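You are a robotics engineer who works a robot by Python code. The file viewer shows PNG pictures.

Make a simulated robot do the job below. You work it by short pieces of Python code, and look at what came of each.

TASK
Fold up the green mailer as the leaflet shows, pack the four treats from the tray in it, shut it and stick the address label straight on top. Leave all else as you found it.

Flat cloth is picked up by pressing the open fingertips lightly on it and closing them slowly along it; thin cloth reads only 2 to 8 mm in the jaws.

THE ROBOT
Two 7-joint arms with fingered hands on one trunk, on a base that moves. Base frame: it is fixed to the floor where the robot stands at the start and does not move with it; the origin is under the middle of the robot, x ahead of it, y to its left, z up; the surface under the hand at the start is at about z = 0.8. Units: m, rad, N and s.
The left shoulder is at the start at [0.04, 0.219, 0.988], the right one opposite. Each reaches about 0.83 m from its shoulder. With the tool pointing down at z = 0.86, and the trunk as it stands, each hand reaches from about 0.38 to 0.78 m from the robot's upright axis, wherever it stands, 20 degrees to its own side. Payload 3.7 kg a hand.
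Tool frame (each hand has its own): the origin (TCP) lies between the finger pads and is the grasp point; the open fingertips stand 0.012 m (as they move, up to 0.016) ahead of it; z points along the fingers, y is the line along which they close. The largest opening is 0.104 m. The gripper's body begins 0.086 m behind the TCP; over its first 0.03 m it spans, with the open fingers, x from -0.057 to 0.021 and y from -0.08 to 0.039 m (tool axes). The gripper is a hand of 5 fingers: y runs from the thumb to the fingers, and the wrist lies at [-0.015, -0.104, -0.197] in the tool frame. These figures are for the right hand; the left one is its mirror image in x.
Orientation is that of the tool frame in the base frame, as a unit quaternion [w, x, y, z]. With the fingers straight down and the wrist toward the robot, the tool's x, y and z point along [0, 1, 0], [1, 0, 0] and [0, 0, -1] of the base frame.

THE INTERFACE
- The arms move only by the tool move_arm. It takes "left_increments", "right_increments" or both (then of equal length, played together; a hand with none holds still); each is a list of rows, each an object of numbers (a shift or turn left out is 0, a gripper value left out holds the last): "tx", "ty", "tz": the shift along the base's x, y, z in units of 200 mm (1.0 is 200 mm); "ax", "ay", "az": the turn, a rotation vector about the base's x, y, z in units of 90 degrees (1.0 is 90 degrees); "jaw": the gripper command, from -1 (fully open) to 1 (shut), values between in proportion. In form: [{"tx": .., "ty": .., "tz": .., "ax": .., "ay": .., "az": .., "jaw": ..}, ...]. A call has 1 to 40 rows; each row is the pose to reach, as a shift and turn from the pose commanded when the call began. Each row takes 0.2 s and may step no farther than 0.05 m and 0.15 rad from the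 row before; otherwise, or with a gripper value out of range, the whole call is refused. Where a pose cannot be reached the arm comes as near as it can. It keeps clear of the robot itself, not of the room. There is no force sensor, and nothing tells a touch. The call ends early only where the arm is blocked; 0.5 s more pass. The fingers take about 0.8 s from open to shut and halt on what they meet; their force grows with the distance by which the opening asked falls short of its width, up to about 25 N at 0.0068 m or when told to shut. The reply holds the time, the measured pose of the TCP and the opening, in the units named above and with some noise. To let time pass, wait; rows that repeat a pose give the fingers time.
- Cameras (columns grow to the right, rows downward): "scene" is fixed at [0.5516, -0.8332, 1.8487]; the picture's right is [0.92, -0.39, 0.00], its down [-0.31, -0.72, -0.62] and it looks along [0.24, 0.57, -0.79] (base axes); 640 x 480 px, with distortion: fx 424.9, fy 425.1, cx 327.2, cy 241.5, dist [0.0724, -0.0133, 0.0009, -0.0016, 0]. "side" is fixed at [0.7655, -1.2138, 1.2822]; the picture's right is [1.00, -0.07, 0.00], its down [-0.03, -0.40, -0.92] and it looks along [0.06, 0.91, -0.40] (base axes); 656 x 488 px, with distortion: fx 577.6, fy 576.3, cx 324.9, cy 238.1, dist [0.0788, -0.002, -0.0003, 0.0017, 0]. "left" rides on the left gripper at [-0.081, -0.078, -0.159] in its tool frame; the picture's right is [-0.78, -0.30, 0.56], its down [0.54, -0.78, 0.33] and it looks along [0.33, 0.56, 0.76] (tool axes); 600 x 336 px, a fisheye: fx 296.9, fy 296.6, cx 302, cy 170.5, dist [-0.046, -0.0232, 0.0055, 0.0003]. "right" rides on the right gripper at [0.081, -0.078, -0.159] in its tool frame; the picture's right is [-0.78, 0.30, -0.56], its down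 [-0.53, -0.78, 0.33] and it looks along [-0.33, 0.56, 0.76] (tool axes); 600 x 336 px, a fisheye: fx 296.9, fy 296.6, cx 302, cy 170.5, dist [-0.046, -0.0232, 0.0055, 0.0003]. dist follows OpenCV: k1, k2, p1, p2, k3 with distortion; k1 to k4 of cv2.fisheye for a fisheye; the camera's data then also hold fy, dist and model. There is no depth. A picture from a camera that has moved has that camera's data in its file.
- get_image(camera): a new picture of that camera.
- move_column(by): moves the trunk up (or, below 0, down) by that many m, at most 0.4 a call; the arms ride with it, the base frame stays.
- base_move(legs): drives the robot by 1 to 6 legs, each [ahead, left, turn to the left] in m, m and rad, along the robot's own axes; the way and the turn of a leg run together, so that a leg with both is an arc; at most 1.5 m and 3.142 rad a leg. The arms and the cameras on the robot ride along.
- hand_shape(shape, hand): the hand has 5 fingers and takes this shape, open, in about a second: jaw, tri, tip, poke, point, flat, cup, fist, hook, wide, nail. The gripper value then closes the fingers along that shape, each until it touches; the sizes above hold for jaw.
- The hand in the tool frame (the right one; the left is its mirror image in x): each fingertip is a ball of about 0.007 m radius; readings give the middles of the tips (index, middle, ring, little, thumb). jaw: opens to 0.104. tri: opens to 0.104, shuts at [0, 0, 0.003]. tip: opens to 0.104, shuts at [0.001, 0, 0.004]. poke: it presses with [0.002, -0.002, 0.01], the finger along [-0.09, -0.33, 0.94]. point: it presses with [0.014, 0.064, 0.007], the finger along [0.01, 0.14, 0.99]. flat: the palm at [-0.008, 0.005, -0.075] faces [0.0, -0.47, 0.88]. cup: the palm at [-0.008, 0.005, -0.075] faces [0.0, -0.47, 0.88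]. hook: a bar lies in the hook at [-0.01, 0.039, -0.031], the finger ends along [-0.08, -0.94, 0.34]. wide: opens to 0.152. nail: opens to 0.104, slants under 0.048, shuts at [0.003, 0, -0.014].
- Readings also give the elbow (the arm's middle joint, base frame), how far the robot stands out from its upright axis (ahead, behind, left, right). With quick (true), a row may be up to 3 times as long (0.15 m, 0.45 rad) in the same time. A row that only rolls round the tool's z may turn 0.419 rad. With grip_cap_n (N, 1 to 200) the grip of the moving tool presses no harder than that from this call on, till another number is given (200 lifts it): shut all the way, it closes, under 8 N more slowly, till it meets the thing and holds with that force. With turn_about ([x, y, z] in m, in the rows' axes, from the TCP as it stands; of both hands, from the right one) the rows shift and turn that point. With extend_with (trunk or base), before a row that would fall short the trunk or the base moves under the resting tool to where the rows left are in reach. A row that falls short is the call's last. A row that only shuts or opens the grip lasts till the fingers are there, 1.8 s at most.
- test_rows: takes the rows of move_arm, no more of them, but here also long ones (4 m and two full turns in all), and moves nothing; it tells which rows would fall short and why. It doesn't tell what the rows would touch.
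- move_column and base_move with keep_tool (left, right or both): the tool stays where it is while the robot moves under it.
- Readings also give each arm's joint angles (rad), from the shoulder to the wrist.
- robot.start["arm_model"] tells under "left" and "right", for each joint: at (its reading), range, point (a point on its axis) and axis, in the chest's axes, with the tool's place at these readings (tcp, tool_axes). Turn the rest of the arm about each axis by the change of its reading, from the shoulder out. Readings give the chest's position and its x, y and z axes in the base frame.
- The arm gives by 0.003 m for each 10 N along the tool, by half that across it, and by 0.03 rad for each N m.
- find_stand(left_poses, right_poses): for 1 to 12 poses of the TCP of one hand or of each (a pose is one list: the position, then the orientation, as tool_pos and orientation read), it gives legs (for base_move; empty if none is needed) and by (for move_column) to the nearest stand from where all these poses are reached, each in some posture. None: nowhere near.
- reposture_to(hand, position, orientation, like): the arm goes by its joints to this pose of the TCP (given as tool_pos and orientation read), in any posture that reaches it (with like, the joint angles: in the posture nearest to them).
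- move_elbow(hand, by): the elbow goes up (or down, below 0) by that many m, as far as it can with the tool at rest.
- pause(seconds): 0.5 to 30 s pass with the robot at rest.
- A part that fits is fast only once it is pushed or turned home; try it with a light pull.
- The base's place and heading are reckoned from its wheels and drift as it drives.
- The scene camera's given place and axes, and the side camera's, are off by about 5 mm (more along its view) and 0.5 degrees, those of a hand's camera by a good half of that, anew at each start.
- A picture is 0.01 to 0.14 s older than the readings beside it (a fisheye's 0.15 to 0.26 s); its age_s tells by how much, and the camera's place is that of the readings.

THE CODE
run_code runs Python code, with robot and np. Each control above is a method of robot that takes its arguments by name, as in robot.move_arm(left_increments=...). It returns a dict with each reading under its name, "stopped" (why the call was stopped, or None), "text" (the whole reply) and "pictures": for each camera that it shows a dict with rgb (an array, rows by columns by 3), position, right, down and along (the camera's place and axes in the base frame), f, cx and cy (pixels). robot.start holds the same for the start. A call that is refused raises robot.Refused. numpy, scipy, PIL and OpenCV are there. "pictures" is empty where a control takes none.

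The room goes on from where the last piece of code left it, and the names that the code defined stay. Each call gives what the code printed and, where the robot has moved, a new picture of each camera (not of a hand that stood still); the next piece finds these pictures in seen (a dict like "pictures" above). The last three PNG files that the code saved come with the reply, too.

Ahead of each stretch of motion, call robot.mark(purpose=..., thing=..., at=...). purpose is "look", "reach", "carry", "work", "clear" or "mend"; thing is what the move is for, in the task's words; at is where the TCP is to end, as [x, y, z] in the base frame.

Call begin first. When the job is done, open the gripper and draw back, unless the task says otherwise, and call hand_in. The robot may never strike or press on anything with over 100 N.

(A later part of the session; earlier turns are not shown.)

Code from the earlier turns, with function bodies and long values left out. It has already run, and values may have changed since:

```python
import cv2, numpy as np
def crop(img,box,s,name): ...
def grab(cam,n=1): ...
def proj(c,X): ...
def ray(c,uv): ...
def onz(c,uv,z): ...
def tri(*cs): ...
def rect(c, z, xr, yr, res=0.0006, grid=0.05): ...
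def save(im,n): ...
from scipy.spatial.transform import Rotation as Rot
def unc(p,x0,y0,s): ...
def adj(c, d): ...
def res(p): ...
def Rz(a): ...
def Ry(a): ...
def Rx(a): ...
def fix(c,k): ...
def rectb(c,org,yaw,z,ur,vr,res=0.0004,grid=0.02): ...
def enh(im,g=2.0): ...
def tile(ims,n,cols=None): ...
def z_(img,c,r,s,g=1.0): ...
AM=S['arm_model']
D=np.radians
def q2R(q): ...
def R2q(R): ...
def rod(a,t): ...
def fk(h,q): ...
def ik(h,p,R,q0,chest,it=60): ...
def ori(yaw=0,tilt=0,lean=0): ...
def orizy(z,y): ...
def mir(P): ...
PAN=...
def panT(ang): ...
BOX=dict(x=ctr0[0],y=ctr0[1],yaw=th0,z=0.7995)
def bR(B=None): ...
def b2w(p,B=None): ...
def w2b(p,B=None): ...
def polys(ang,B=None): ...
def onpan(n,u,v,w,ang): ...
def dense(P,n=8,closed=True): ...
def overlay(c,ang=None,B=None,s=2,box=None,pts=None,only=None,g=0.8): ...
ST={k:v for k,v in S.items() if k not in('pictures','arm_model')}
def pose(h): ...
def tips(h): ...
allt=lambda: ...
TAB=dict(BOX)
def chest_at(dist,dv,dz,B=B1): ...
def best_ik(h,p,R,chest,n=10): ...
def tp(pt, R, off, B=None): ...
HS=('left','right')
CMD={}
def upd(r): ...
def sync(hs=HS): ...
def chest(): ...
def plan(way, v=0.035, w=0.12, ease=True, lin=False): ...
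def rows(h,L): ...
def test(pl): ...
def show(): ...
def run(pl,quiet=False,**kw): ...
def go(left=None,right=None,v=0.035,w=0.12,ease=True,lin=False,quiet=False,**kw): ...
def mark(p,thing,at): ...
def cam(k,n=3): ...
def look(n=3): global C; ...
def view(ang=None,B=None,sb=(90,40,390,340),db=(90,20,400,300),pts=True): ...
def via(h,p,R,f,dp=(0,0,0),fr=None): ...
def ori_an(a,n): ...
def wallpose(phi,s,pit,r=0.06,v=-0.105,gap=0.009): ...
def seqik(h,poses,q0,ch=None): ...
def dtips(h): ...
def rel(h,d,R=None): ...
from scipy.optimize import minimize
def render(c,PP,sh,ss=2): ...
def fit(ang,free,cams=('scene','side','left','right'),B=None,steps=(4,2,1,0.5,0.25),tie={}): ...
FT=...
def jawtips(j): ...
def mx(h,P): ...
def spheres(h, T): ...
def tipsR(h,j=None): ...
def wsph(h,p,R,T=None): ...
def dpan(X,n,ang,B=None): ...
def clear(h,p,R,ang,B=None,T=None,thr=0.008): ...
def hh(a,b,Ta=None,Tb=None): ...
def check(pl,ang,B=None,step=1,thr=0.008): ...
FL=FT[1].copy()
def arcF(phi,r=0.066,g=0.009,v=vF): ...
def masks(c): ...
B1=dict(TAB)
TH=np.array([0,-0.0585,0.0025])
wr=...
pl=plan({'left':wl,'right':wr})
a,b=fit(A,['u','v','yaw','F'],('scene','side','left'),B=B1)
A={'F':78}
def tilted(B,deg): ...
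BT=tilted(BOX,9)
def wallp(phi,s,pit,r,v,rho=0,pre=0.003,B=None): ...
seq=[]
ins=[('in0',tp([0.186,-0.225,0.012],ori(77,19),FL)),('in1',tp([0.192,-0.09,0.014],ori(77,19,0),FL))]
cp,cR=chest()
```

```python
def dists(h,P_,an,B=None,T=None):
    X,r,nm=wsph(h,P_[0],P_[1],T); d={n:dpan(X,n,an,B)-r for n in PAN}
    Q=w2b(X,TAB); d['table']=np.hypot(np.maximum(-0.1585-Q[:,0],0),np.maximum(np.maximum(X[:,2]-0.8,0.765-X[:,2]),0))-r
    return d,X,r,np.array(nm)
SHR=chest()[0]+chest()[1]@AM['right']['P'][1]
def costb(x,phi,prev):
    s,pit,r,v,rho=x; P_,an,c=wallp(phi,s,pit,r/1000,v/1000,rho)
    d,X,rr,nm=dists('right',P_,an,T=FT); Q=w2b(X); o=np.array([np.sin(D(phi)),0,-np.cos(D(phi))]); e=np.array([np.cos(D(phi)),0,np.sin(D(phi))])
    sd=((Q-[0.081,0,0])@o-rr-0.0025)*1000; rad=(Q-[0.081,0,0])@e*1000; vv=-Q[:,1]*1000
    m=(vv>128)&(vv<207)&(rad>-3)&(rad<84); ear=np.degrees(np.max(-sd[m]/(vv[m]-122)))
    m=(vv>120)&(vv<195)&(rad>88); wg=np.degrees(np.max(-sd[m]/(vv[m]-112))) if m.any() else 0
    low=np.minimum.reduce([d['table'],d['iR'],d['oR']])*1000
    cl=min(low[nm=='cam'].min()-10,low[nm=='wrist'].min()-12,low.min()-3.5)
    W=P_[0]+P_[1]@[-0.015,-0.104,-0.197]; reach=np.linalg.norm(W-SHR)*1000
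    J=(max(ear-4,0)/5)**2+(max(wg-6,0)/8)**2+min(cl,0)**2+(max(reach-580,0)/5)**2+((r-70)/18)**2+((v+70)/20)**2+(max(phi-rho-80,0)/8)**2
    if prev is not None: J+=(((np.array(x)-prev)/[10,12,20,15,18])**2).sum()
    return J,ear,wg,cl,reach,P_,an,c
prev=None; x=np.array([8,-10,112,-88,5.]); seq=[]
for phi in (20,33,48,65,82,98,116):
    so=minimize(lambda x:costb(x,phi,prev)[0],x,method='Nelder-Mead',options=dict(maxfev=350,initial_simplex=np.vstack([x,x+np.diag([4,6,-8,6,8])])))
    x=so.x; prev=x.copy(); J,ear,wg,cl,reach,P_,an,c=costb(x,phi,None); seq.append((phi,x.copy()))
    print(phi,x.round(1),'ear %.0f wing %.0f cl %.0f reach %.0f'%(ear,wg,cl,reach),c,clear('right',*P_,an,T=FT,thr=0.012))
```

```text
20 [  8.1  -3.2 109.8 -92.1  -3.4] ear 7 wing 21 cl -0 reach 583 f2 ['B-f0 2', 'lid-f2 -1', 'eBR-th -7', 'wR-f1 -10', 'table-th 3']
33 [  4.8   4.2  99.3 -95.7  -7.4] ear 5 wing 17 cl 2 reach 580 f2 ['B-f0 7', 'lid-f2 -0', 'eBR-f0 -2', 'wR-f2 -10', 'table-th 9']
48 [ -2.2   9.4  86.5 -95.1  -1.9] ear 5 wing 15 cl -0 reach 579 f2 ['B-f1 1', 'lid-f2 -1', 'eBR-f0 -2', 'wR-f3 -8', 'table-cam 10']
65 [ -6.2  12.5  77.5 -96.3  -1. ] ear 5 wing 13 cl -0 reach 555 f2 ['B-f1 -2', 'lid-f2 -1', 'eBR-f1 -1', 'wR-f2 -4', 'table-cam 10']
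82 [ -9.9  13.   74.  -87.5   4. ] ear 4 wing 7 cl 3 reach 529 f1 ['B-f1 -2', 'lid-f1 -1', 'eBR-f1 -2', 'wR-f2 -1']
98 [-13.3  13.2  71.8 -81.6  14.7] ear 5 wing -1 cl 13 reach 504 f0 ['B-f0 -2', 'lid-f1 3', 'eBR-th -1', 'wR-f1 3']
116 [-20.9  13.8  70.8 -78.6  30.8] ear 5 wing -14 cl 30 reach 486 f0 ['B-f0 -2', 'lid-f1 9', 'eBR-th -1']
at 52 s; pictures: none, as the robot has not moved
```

```python
BT=tilted(BOX,10)
ins=[tp([0.188,-0.222,0.0125],ori(80,19),FL),tp([0.192,-0.094,0.0135],ori(82,19,0),FL)]
wl=[tp([-0.072,-0.052,0.011],ori(0),TH),tp([-0.072,-0.055,0.007],ori(0),TH),tp([-0.072,-0.055,0.0055],ori(0),TH,tilted(BOX,4)),tp([-0.072,-0.055,0.0055],ori(0),TH,BT)]
wr=[via('right',*ins[0],f,(0,-0.004,0.004*(1-f))) for f in (0.4,0.6,0.8)]+[ins[0]]
pl=plan({'left':wl,'right':wr},v=0.012,w=0.04); check(pl,A,step=3)
mark('work','green mailer',wl[-1][0])
run(pl); dtips('left')
look(); a,b=fit(A,['u','v','w','yaw','pitch','roll','F','B'],B=BT); view(a,b,sb=(90,120,380,340),db=(60,100,400,280))
```

```text
0 f0/f0 221  l:['base-f1 3', 'F-th 2', 'table-f1 6'] r:[]
3 f0/f0 194  l:['base-f1 0', 'F-th 1', 'table-f1 4'] r:[]
6 f0/f0 193  l:['base-th -6', 'F-th -2', 'table-f1 5'] r:[]
9 f0/f0 192  l:['base-th -9', 'F-th -3'] r:['table-f1 8'] IK0.004
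left box [-16.783  -56.2092  15.4   ] err mm [-1.0376 -1.1415  2.7233] rot [0.1  0.22 0.04] gap 0.1037 q [ 0.84  0.33 -1.26  2.1   0.13 -1.77  1.28] elbowT [-0.294  0.241  0.108]
right box [ 161.3837 -315.8568  -41.9   ] err mm [ 1.0065 -2.8504 -2.1109] rot [ 0.13  0.1  -0.11] gap 0.0001 q [ 1.12  0.4  -0.57  0.26  1.68 -1.5  -1.78] elbowT [-0.253 -0.399  0.19 ]
t 54.0 chest [0.0535, 0.0007, 1.1072]
left tip shifts mm
 [[0.0, 0.0, 0.0], [0.7, -0.5, -0.7], [0.0, 0.0, 0.0], [0.0, 0.0, 0.0], [1.3, 0.7, 0.8]] 
 tips box mm [[40.9, -62.2, 22.2], [41.4, -45.0, 21.8], [41.7, -28.0, 26.4], [36.7, -13.6, 44.8], [-74.8, -55.3, 2.9]]
cost 34815->4940 {'F': np.float64(74.2), 'B': np.float64(-3.0)} T mm [-118.1   -3.     2.9] yaw -1.98 pitch -4.0 roll 0.1
at 54 s; pictures: scene, right, left, side, b.png
```

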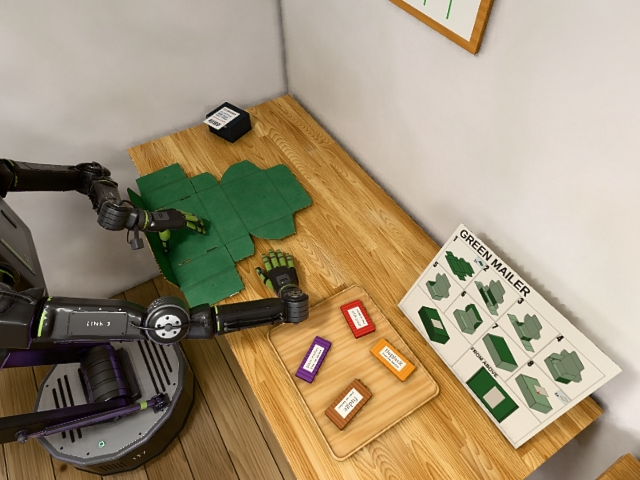

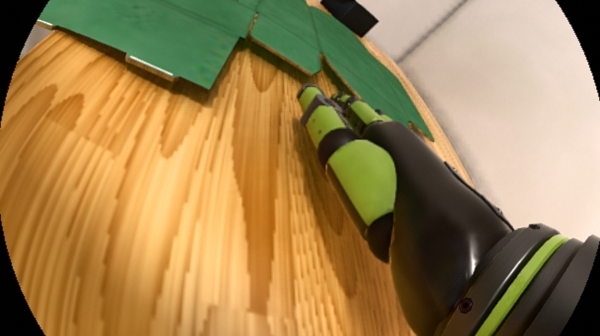

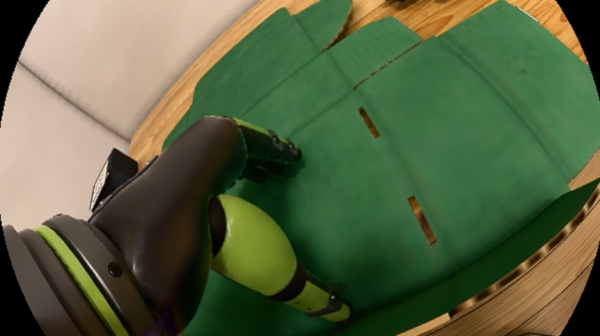

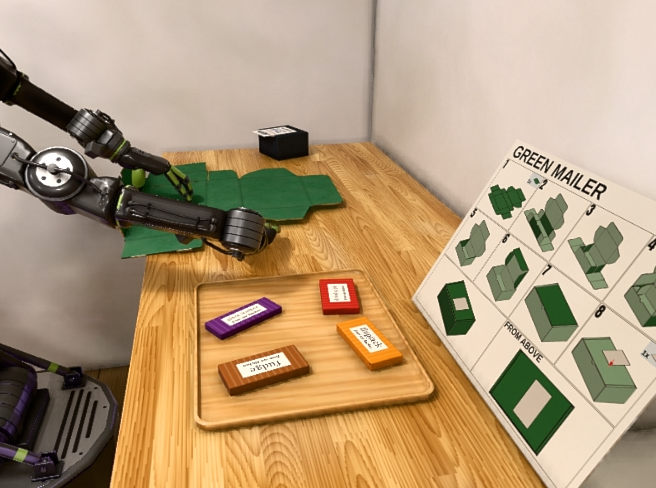

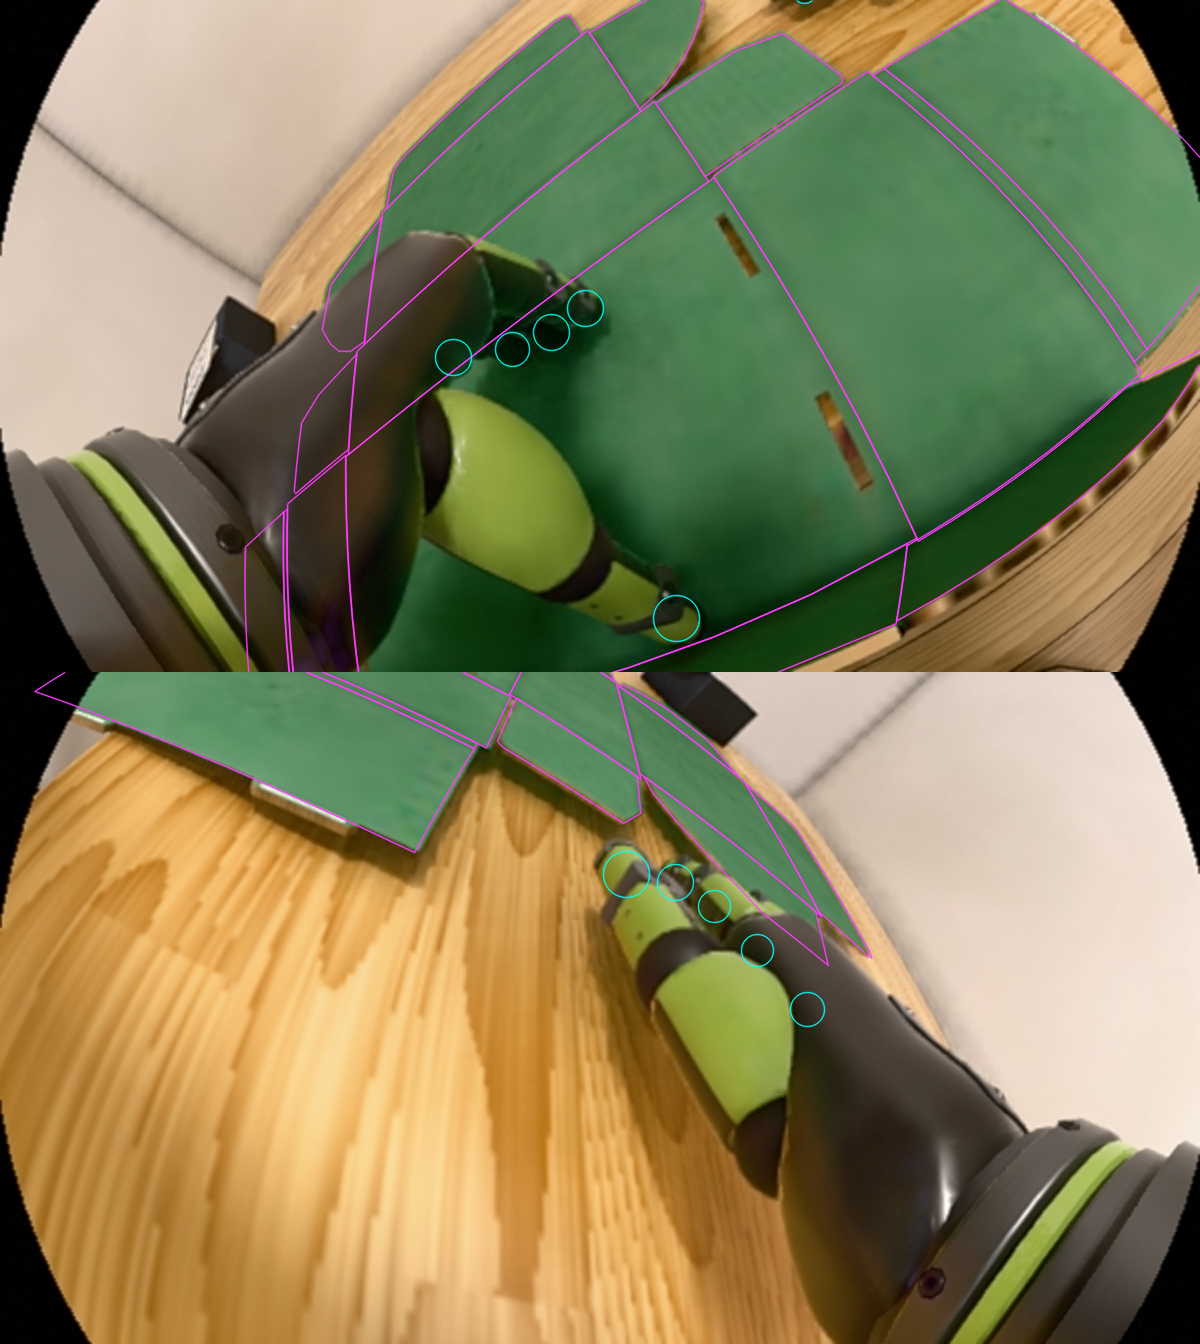

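```python
Rn=rod(bR(TAB)[:,1],-D(4))@CMD['left'][1]; thw=CMD['left'][0]+CMD['left'][1]@TH+bR(TAB)@[0.001,0,-0.0042]
go(left=[(thw-Rn@TH,Rn)],v=0.004,w=0.03); dtips('left')
look(); a,b=fit(a,['u','v','w','yaw','pitch','roll','F','B','lid'],B=tilted(BOX,9)); view(a,b,sb=(90,120,380,340),db=(60,100,400,280))
print(w2b(polys(a,b)['eBR'],TAB)*1000, w2b(polys(a,b)['wR'],TAB)*1000, w2b(tips('right'),TAB)*1000)
```

```text
left box [-16.3694 -55.2506  16.    ] err mm [-0.6047 -0.1824  3.5674] rot [ 0.34  0.36 -0.07] gap 0.1037 q [ 0.83  0.34 -1.3   2.12  0.04 -1.76  1.3 ] elbowT [-0.299  0.243  0.106]
right box [ 161.3191 -315.5473  -41.8   ] err mm [ 0.9418 -2.5408 -2.0109] rot [0.01 0.1  0.01] gap 0.0001 q [ 1.12  0.4  -0.57  0.26  1.68 -1.5  -1.78] elbowT [-0.255 -0.398  0.191]
t 55.3 chest [0.0533, 0.001, 1.1072]
left tip shifts mm
 [[0.0, 0.0, 0.0], [0.7, -0.5, -0.7], [0.0, 0.0, 0.0], [0.0, 0.0, 0.0], [-0.5, -1.5, -0.4]] 
 tips box mm [[40.7, -61.4, 26.6], [41.3, -44.2, 26.3], [41.3, -27.3, 31.1], [35.1, -12.9, 49.2], [-75.8, -55.9, 0.2]]
cost 13078->4570 {'F': np.float64(75.0), 'B': np.float64(-3.0), 'lid': np.float64(0.0)} T mm [-119.9   -3.4    8.9] yaw -1.82 pitch -10.5 roll 0.6
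[[ -40.1185 -131.4863   22.9887]
 [  36.6817 -133.8881   33.0991]
 [  31.6702 -185.254    32.136 ]
 [  19.0295 -209.8697   30.3246]
 [ -39.4377 -208.0412   22.6276]
 [ -42.3207 -204.9498   22.2657]] [[  42.4017 -125.063    33.9052]
 [ 191.0471 -129.7116   53.4738]
 [ 164.0706 -202.4003   49.4894]
 [ 107.5853 -200.6338   42.0533]
 [  77.4645 -179.6831   38.2059]
 [  58.1545 -162.0717   35.7639]
 [  45.8112 -143.6778   34.245 ]] [[  41.4961 -240.0705   12.414 ]
 [  65.7435 -233.9478   11.3765]
 [  86.9242 -248.0395   12.1923]
 [ 102.6831 -276.4825   16.7849]
 [   5.1786 -278.8397   20.9653]]
at 55 s; pictures: scene, left, side, b.png
```

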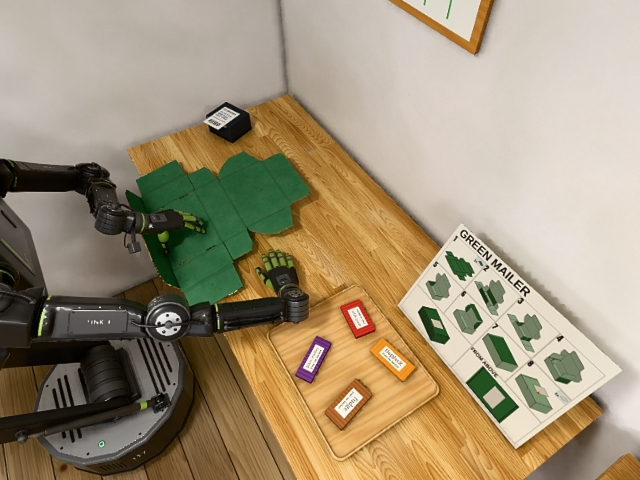

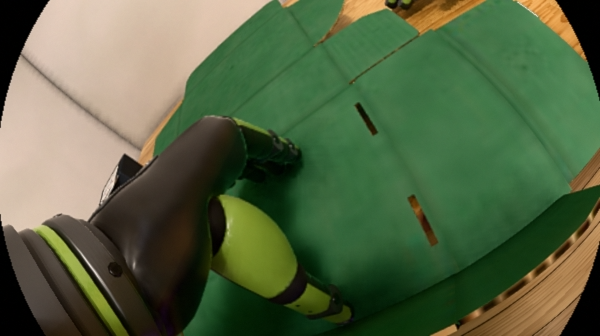

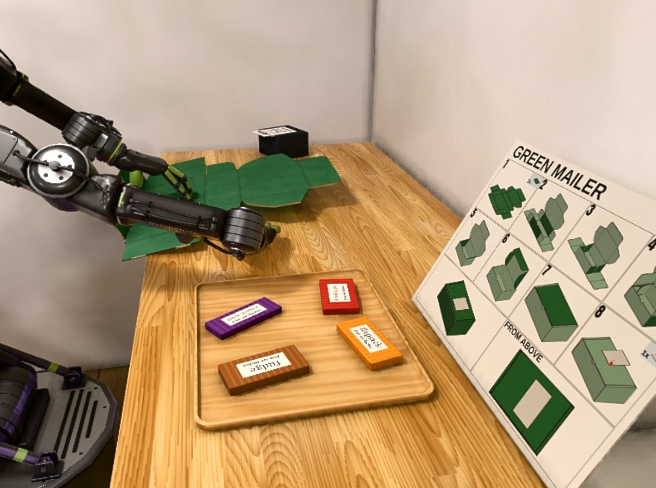

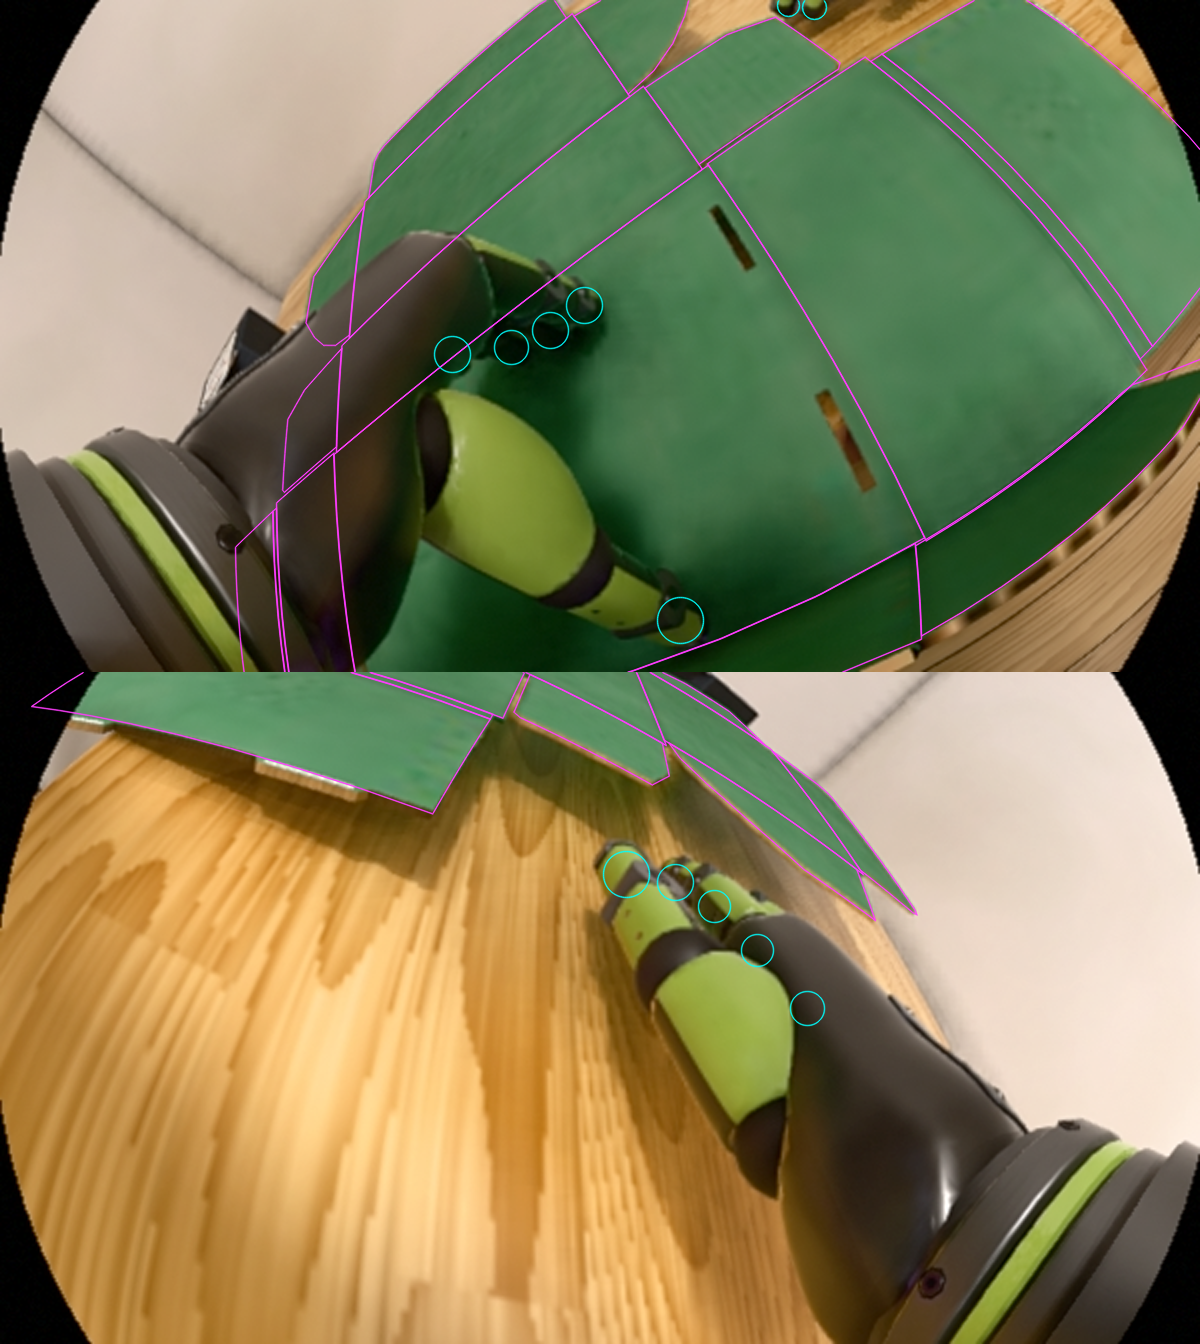

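```python
BOX['x'],BOX['y']=b2w([-0.119,-0.0034,0],TAB)[:2]; BOX['yaw']=TAB['yaw']-D(1.8)
def wp(phi,x): return wallp(phi,x[0],x[1],x[2]/1000,x[3]/1000,x[4])[0]
mark('reach','back wall of the green mailer',wp(*seq[0])[0])
go(right=[tp([0.188,-0.16,0.0135],ori(81,20),FL),tp([0.19,-0.098,0.0145],ori(83,20,0),FL)],v=0.018,quiet=True)
MF=np.array([0.011,0.059,0.0035])
def lhold(u,v,hf,tilt,yaw=0): return tp([u,v,hf],ori(yaw,tilt),MF)
mark('work','back wall of the green mailer',wp(*seq[-1])[0])
x20=seq[0][1]+[0,0,0,-3,0]
go(left=[lhold(0.045,-0.046,0.017,5),lhold(0.046,-0.046,0.003,-1.5)],right=[via('right',*wp(20,x20),0.6),wp(20,x20)],v=0.006,w=0.06); dtips('left'); dtips('right')
look(); a,b=fit(dict(A,B=20),['u','v','w','yaw','pitch','roll','F','B','lid','eBR','wR']); view(a,b,sb=(90,120,380,340),db=(60,100,400,280))
```

```text
left box [-11.8629 -57.3349  14.3   ] err mm [ 1.0252 -0.3349  6.2568] rot [ 0.41 -1.44  0.4 ] gap 0.0972 q [ 0.85  0.29 -1.15  2.01  0.32 -1.81  1.21] elbowT [-0.289  0.228  0.11 ]
right box [ 197.1713 -189.7066  -30.9   ] err mm [ 1.6447 -1.5502 -0.2145] rot [ 0.   -0.17 -0.24] gap 0.096 q [ 0.9   0.35 -0.56  0.81  1.66 -1.18 -1.83] elbowT [-0.282 -0.383  0.131]
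t 60.2 chest [0.0526, -0.0004, 1.1072]
left tip shifts mm
 [[0.0, 0.0, 0.0], [0.7, -0.5, -0.7], [0.0, 0.0, 0.0], [0.0, 0.0, 0.0], [0.3, 0.5, -0.4]] 
 tips box mm [[46.2, -62.9, 11.1], [46.5, -45.7, 10.6], [47.4, -28.7, 15.1], [45.6, -14.3, 34.1], [-71.4, -57.8, 13.1]]
right tip shifts mm
 [[-0.3, 0.0, -3.8], [-0.5, 1.7, -0.6], [-0.3, 0.4, -0.6], [0.0, 0.0, 0.0], [0.0, 0.0, 0.0]] 
 tips box mm [[166.9, -108.4, 20.0], [189.8, -96.2, 25.2], [208.6, -107.0, 35.3], [227.0, -133.8, 46.9], [137.4, -151.0, 12.0]]
cost 25332->6438 {'F': np.float64(78.0), 'B': np.float64(24.0), 'lid': np.float64(0.0), 'eBR': np.float64(4.2), 'wR': np.float64(9.5)} T mm [-123.    -4.8   -2. ] yaw -1.80 pitch -2.4 roll 0.0
at 61 s; pictures: scene, right, left, side, b.png
```

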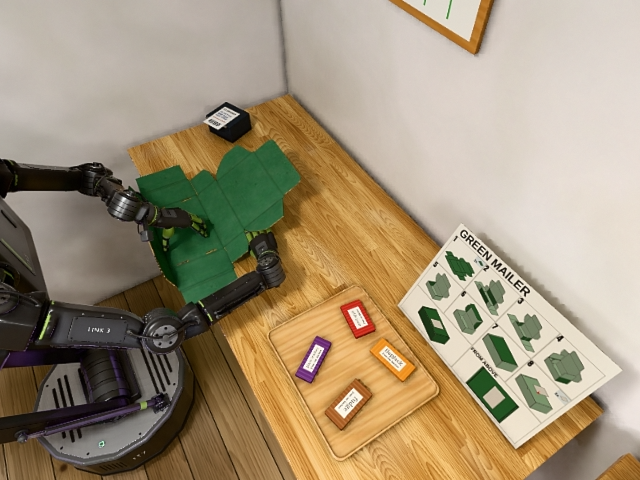

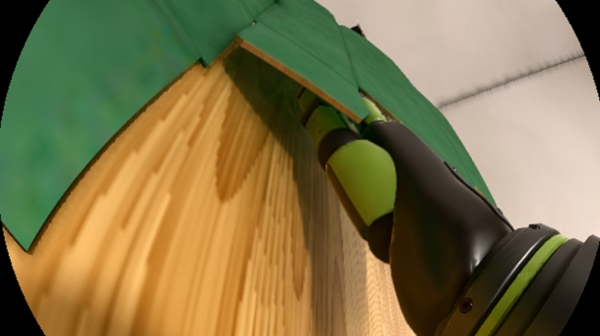

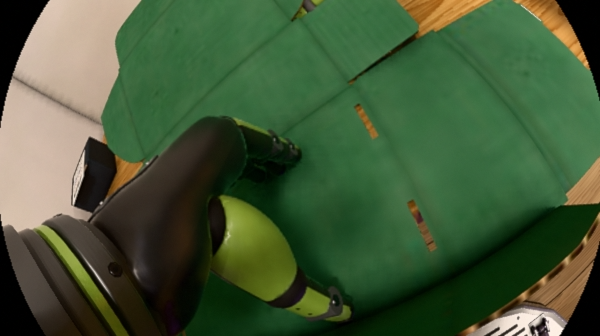

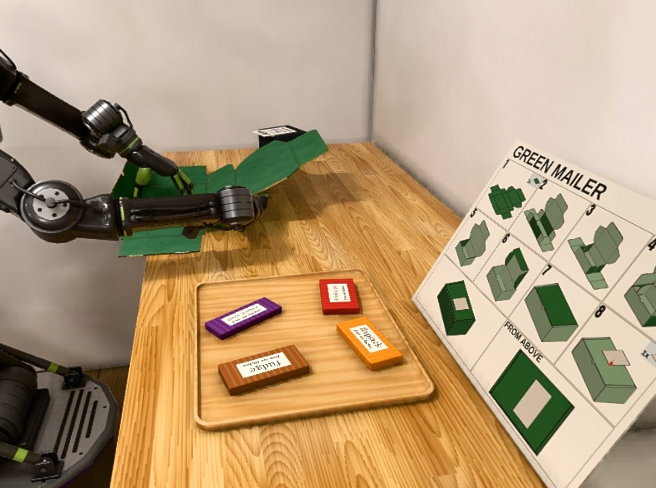

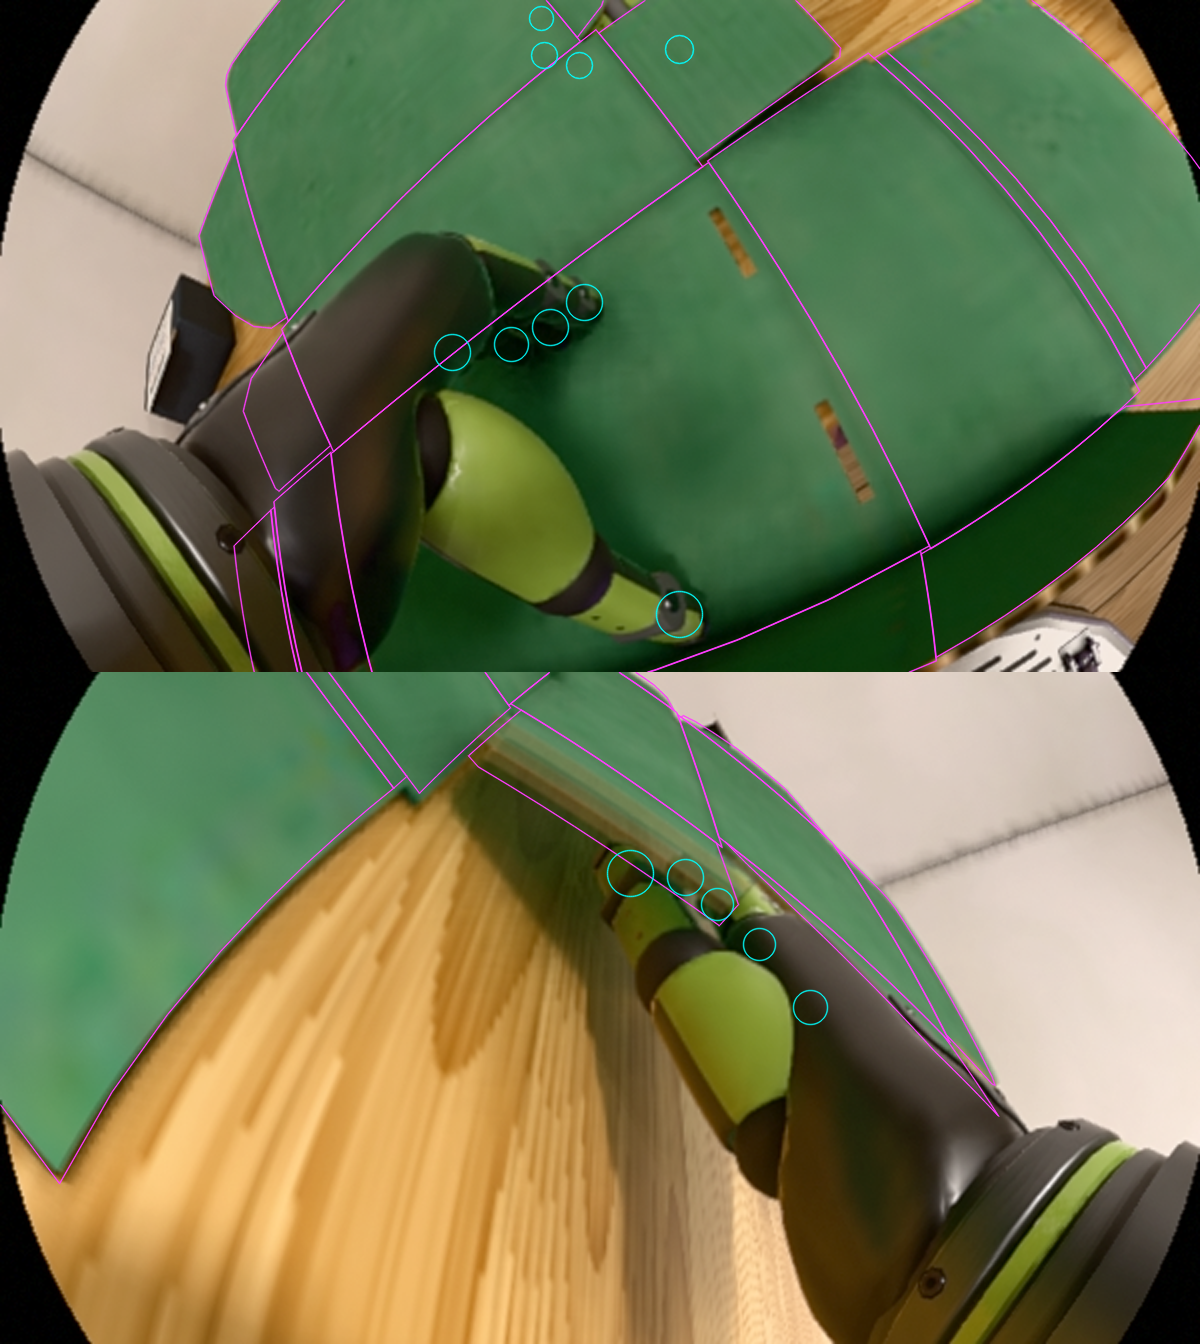

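```python
BOX.update(x=b['x'],y=b['y'],yaw=b['yaw'])
go(left=[rel('left',[0,0,-0.002])]*3,right=[wp(*seq[i]) for i in(1,2,3)],v=0.01,w=0.08); dtips('left'); dtips('right')
look(1); a,b=fit(dict(A,B=62),['u','v','w','yaw','pitch','roll','B','lid','eBR','wR']); view(a,b,sb=(90,80,380,340),db=(60,40,400,280))
```

```text
left box [ -9.1658 -55.7856  12.9   ] err mm [-0.2777 -0.2856  6.8568] rot [ 0.17 -1.35 -0.08] gap 0.0966 q [ 0.85  0.29 -1.15  2.01  0.32 -1.8   1.2 ] elbowT [-0.288  0.227  0.106]
right box [ 194.626  -173.3608   42.    ] err mm [1.391  0.5714 1.4029] rot [ 0.19  0.38 -0.15] gap 0.0001 q [ 0.79  0.4  -0.42  1.05  1.75 -1.26 -2.52] elbowT [-0.303 -0.396  0.114]
t 65.7 chest [0.0511, 0.0, 1.1071]
left tip shifts mm
 [[0.0, 0.0, 0.0], [0.7, -0.5, -0.7], [0.0, 0.0, 0.0], [0.0, 0.0, 0.0], [0.3, 0.5, -0.4]] 
 tips box mm [[48.8, -61.9, 9.6], [49.2, -44.7, 9.1], [50.4, -27.7, 13.5], [48.6, -13.1, 32.5], [-68.7, -55.8, 11.8]]
right tip shifts mm
 [[-1.2, -2.3, 4.0], [0.2, -3.1, 4.7], [-0.8, -3.5, 1.3], [0.0, 0.0, 0.0], [0.0, 0.0, 0.0]] 
 tips box mm [[121.1, -111.4, 48.6], [128.8, -96.6, 65.0], [136.7, -102.5, 88.7], [147.4, -120.8, 113.2], [112.8, -162.8, 32.1]]
cost 17254->4889 {'B': np.float64(62.0), 'lid': np.float64(4.0), 'eBR': np.float64(0.5), 'wR': np.float64(4.5)} T mm [-121.    -4.6   -4. ] yaw -3.15 pitch -3.2 roll -0.1
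at 66 s; pictures: scene, right, side, b.png
```

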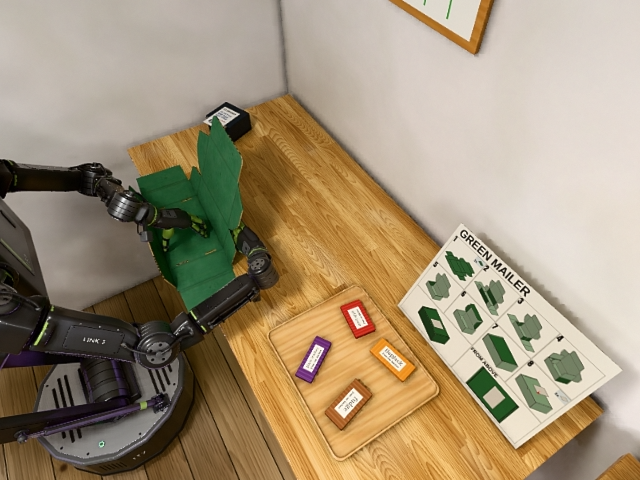

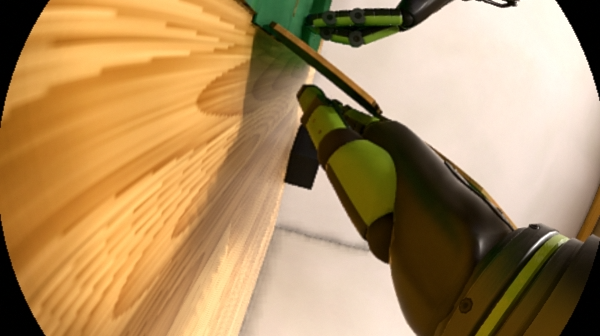

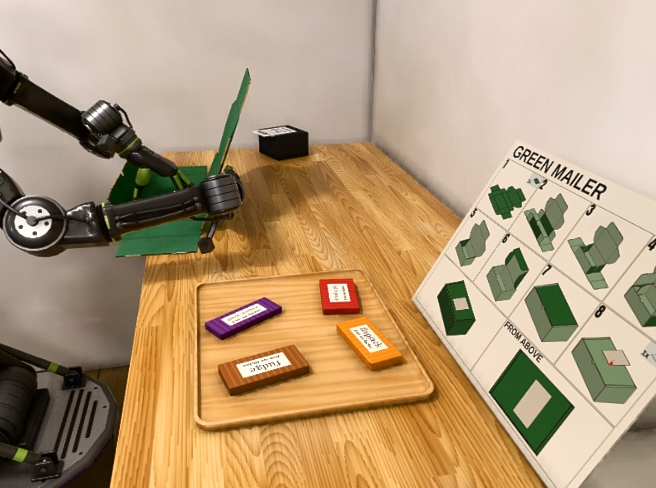

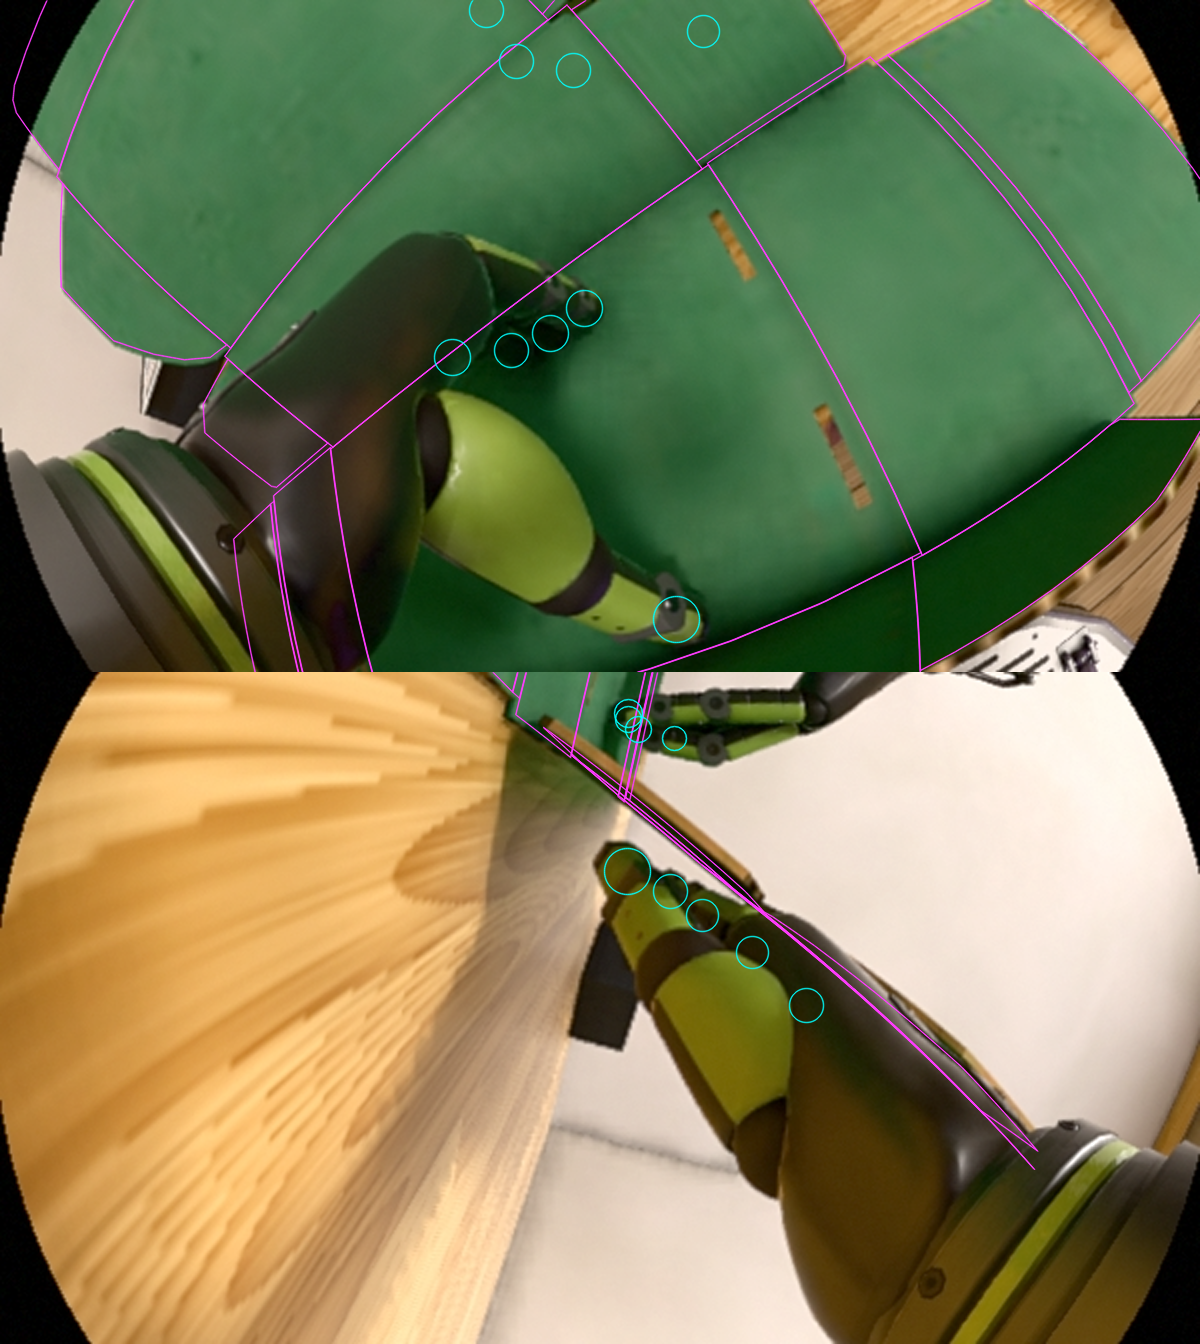

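```python
a,b=fit(dict(A,B=65),['u','v','yaw','B','lid'],('scene','side')); BOX.update(b)
wr=[wp(*seq[i]) for i in(4,5,6)]
for ph in(105,110,116): print(ph,clear('left',*pose('left'),dict(A,B=ph)))
go(right=wr,v=0.01,w=0.08); dtips('left'); dtips('right')
look(1); a,b=fit(dict(A,B=110),['u','v','yaw','B','lid','eBR','wR'],('scene','side')); view(a,b,sb=(90,80,380,340),db=(60,40,400,280))
```

```text
cost 8166->2864 {'B': np.float64(65.2), 'lid': np.float64(3.8)} T mm [-122.8   -4.5    0. ] yaw -3.45 pitch 0.0 roll 0.0
105 ['base-f1 0', 'F-th 7', 'B-f1 3', 'table-f1 4']
110 ['base-f1 0', 'F-th 7', 'B-f1 -3', 'lid-f1 5', 'table-f1 4']
116 ['base-f1 0', 'F-th 7', 'B-f1 -9', 'lid-f1 -3', 'table-f1 4']
left box [ -8.6812 -57.2112  13.    ] err mm [-1.1521 -1.2212  6.9568] rot [ 0.12 -1.58 -0.08] gap 0.0971 q [ 0.85  0.29 -1.16  2.01  0.32 -1.8   1.21] elbowT [-0.288  0.227  0.106]
right box [ 146.9971 -150.4959   80.2   ] err mm [ 3.1449 -2.2074  2.0342] rot [ 0.06 -0.46 -0.46] gap 0.0961 q [ 0.65  0.52 -0.46  1.52  1.63 -1.14 -2.52] elbowT [-0.342 -0.433  0.094]
t 70.0 chest [0.0512, -0.0004, 1.1074]
left tip shifts mm
 [[0.0, 0.0, 0.0], [1.0, 2.8, -0.2], [0.0, 0.0, 0.0], [0.0, 0.0, 0.0], [0.3, 0.5, -0.4]] 
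 tips box mm [[49.5, -61.6, 10.0], [52.7, -44.0, 8.9], [50.0, -27.4, 13.8], [47.8, -12.9, 32.7], [-68.2, -58.9, 11.6]]
right tip shifts mm
 [[-1.9, -2.8, 4.0], [-1.0, -2.7, 2.8], [0.5, -2.9, 3.1], [0.0, 0.0, 0.0], [1.6, 1.4, -0.7]] 
 tips box mm [[70.6, -98.7, 54.5], [69.4, -81.3, 70.5], [72.2, -81.5, 92.7], [75.2, -95.8, 123.9], [70.5, -152.4, 42.8]]
cost 17892->3423 {'B': np.float64(104.8), 'lid': np.float64(-3.8), 'eBR': np.float64(0.0), 'wR': np.float64(0.2)} T mm [-122.9    1.2    0. ] yaw -8.55 pitch 0.0 roll 0.0
at 70 s; pictures: scene, right, side, b.png
```

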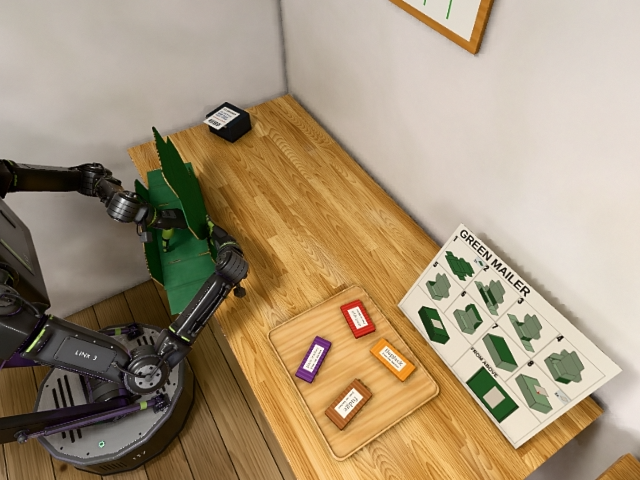

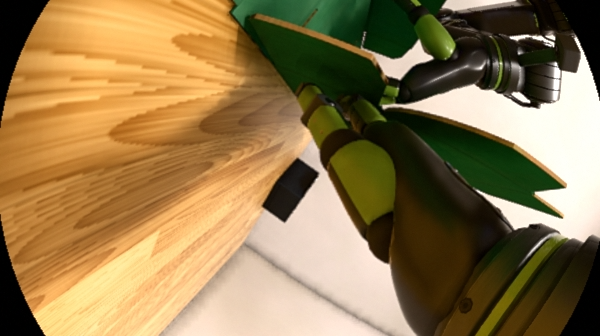

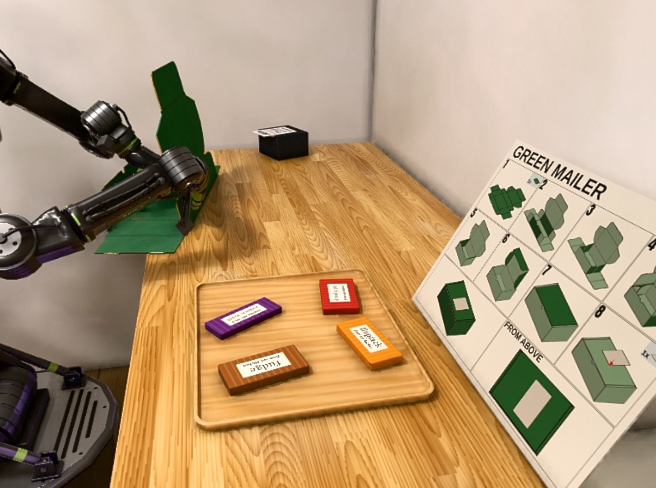

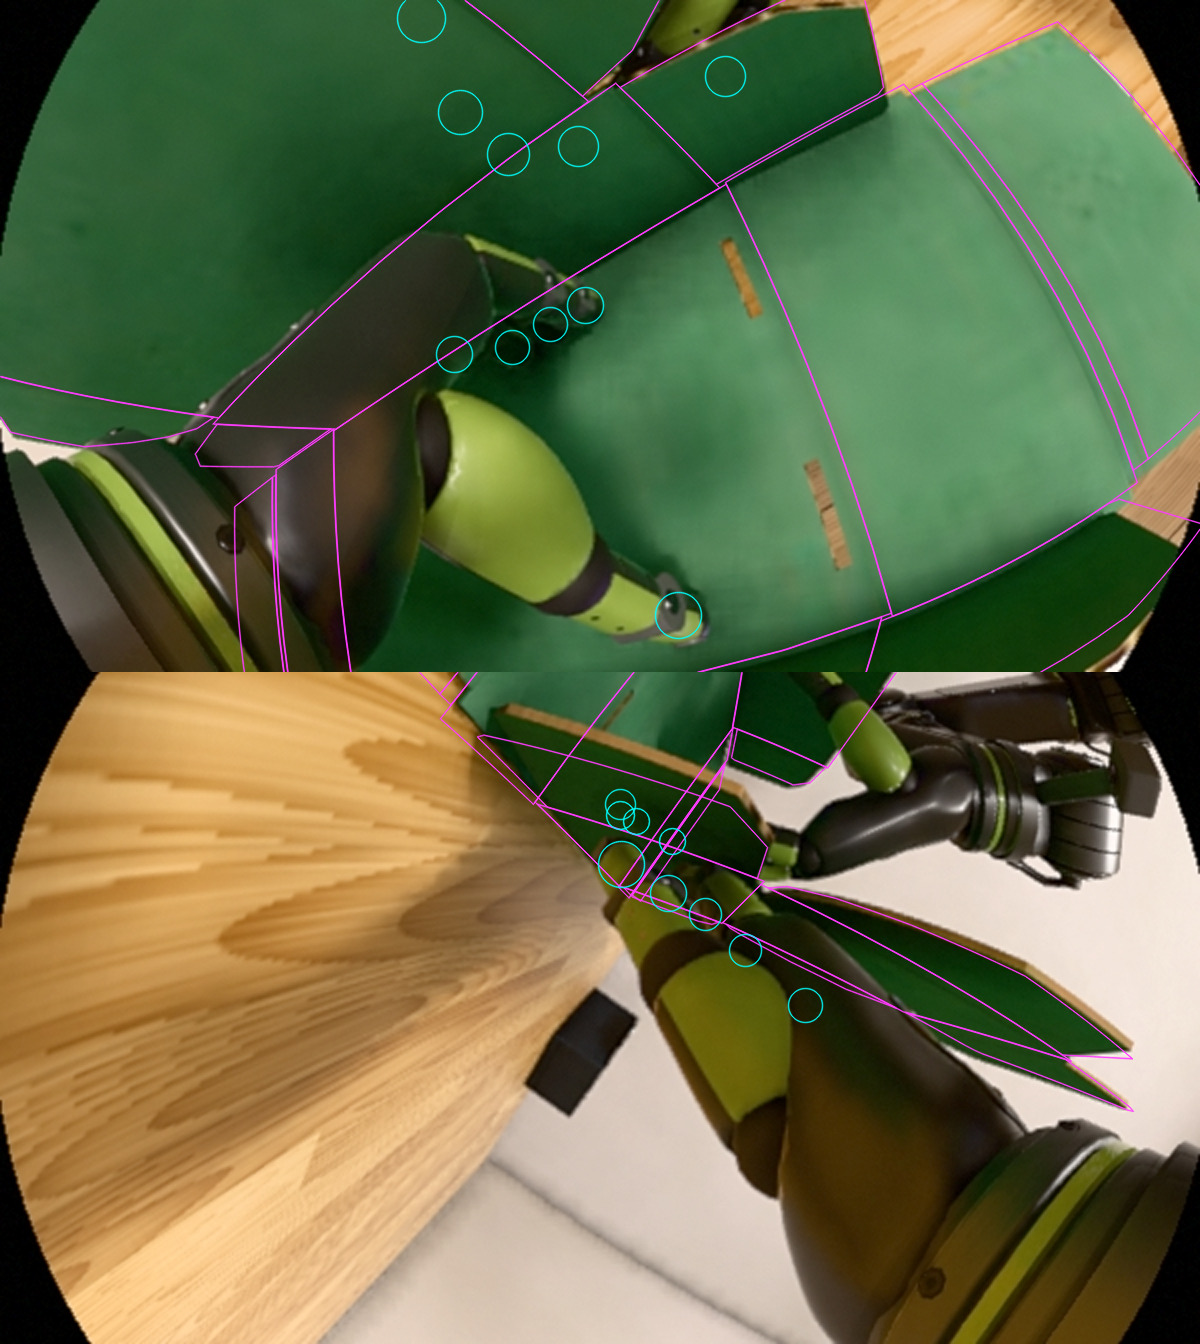

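```python
BOX.update(b)
for B_ in (BOX,TAB): B_['z']=0.8015
def polys2(ang,B=None):
    T=panT(ang); o=[]
    for n in PAN:
        for w in(-0.0015,0.0015): o.append(b2w(np.c_[np.array(PAN[n][3])*1e-3,np.full(len(PAN[n][3]),w)]@T[n][0].T+T[n][1],B))
    return o
def masks(c):
    hsv=cv2.cvtColor(cv2.GaussianBlur(c['rgb'],(0,0),0.6),cv2.COLOR_RGB2HSV).astype(float); H,Sa,V=hsv[...,0]*2,hsv[...,1],hsv[...,2]
    g=(H>92)&(H<175)&(Sa>70)&(V>16)
    bg=((H>15)&(H<48)&(Sa>75)&(V>60))|((Sa<75)&(V>125))
    edge=cv2.dilate(g.astype(np.uint8),np.ones((3,3)))&cv2.dilate(bg.astype(np.uint8),np.ones((5,5)))
    f=c['rgb'].astype(float); soft=np.clip((f[...,1]-f[...,0])/(f[...,1]+10)*1.6+0.42,0,1)
    G=np.where(g,1.,0.); G=np.where((edge>0)&~g&~bg,soft,G)
    W=(g|bg|(edge>0)).astype(np.float32)
    if c['model']!='fisheye': W[:,425:]=0; W[:4]=0
    # hide what the hands and forearms cover
    if c['model']!='fisheye':
        m=np.zeros(W.shape,np.uint8)
        for h in HS:
            X,r,nm=wsph(h,*pose(h)); p,R=pose(h); w=p+R@mx(h,[-0.015,-0.104,-0.197]); e=np.array(ST[h+'_elbow'])
            X=np.vstack([X,[w+(e-w)*t for t in np.linspace(0,1,10)]]); r=np.r_[r,np.full(10,0.05)]
            for x,rr in zip(X,r):
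                uv=proj(c,x)
                if abs(uv).max()<3000: cv2.circle(m,tuple(uv.round().astype(int).tolist()),int(rr*c['f']/((x-c['position'])@c['along']))+1,1,-1)
        W[(m>0)&~g]=0
    return G.astype(np.float32),W
B2=dict(TAB); B2['x'],B2['y']=b2w([-0.103,0.0,0],TAB)[:2]; B2['yaw']=TAB['yaw']-D(5)
def wpB(phi,x,B,pre=0.003): return wallp(phi,x[0],x[1],x[2]/1000,x[3]/1000,x[4],pre,B)[0]
wr=[wpB(85,seq[4][1],BOX),wpB(64,seq[3][1]+[0,5,0,-8,6],B2,-0.003)]
mark('mend','green mailer',wr[-1][0])
go(right=wr,v=0.02,w=0.1,quiet=True)
Rl=ori(3)
wl=[rel('left',[0,0,0.009]),tp([0.06,-0.075,0.0125],Rl,MF),tp([0.072,-0.095,0.0125],Rl,MF),tp([0.075+0.027,-0.093,0.0125],Rl,MF)]
pl=plan({'left':wl},v=0.012); check(pl,dict(A,B=71),step=3)
run(pl)
look(1); a,b=fit(dict(A,B=71),['u','v','yaw','B','lid','F'],('scene','side'),B=B2); a2,b2=fit(a,['u','v','yaw','B','lid','F','eBR'],B=b,steps=(1,.5)); view(a2,b2,sb=(90,80,380,340),db=(60,40,400,280))
```

```text
0 f0/f0 89  l:['base-f1 -0', 'table-f1 3']
3 f1/f0 72  l:['base-f1 3', 'table-f1 6']
6 f1/f0 46  l:['base-f1 3', 'B-f0 -7', 'eBR-f0 5', 'table-f1 6']
8 f1/f0 29  l:['base-th 5', 'B-f2 -9', 'lid-f1 7', 'eBR-f0 4', 'table-f1 6']
left box [  41.8934 -108.6969   18.2   ] err mm [-1.7631 -1.6241  2.2   ] rot [ 0.16  0.   -0.22] gap 0.0967 q [ 0.93  0.15 -1.16  1.78  0.35 -1.7   1.13] elbowT [-0.267  0.185  0.122]
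right box [ 228.6894 -169.4981   39.    ] err mm [ 1.0245 -0.4924  1.5526] rot [-0.13  0.23  0.13] gap 0.0961 q [ 0.9   0.41 -0.49  0.96  1.69 -1.3  -2.39] elbowT [-0.289 -0.402  0.136]
t 75.0 chest [0.053, -0.0005, 1.1083]
cost 16110->1965 {'B': np.float64(63.0), 'lid': np.float64(-3.8), 'F': np.float64(77.0)} T mm [-102.    -3.1    0. ] yaw -9.20 pitch 0.0 roll 0.0
cost 5100->4832 {'B': np.float64(63.0), 'lid': np.float64(-3.8), 'F': np.float64(76.0), 'eBR': np.float64(0.0)} T mm [-100.7   -1.3    0. ] yaw -9.20 pitch 0.0 roll 0.0
at 75 s; pictures: scene, right, left, side, b.png
```

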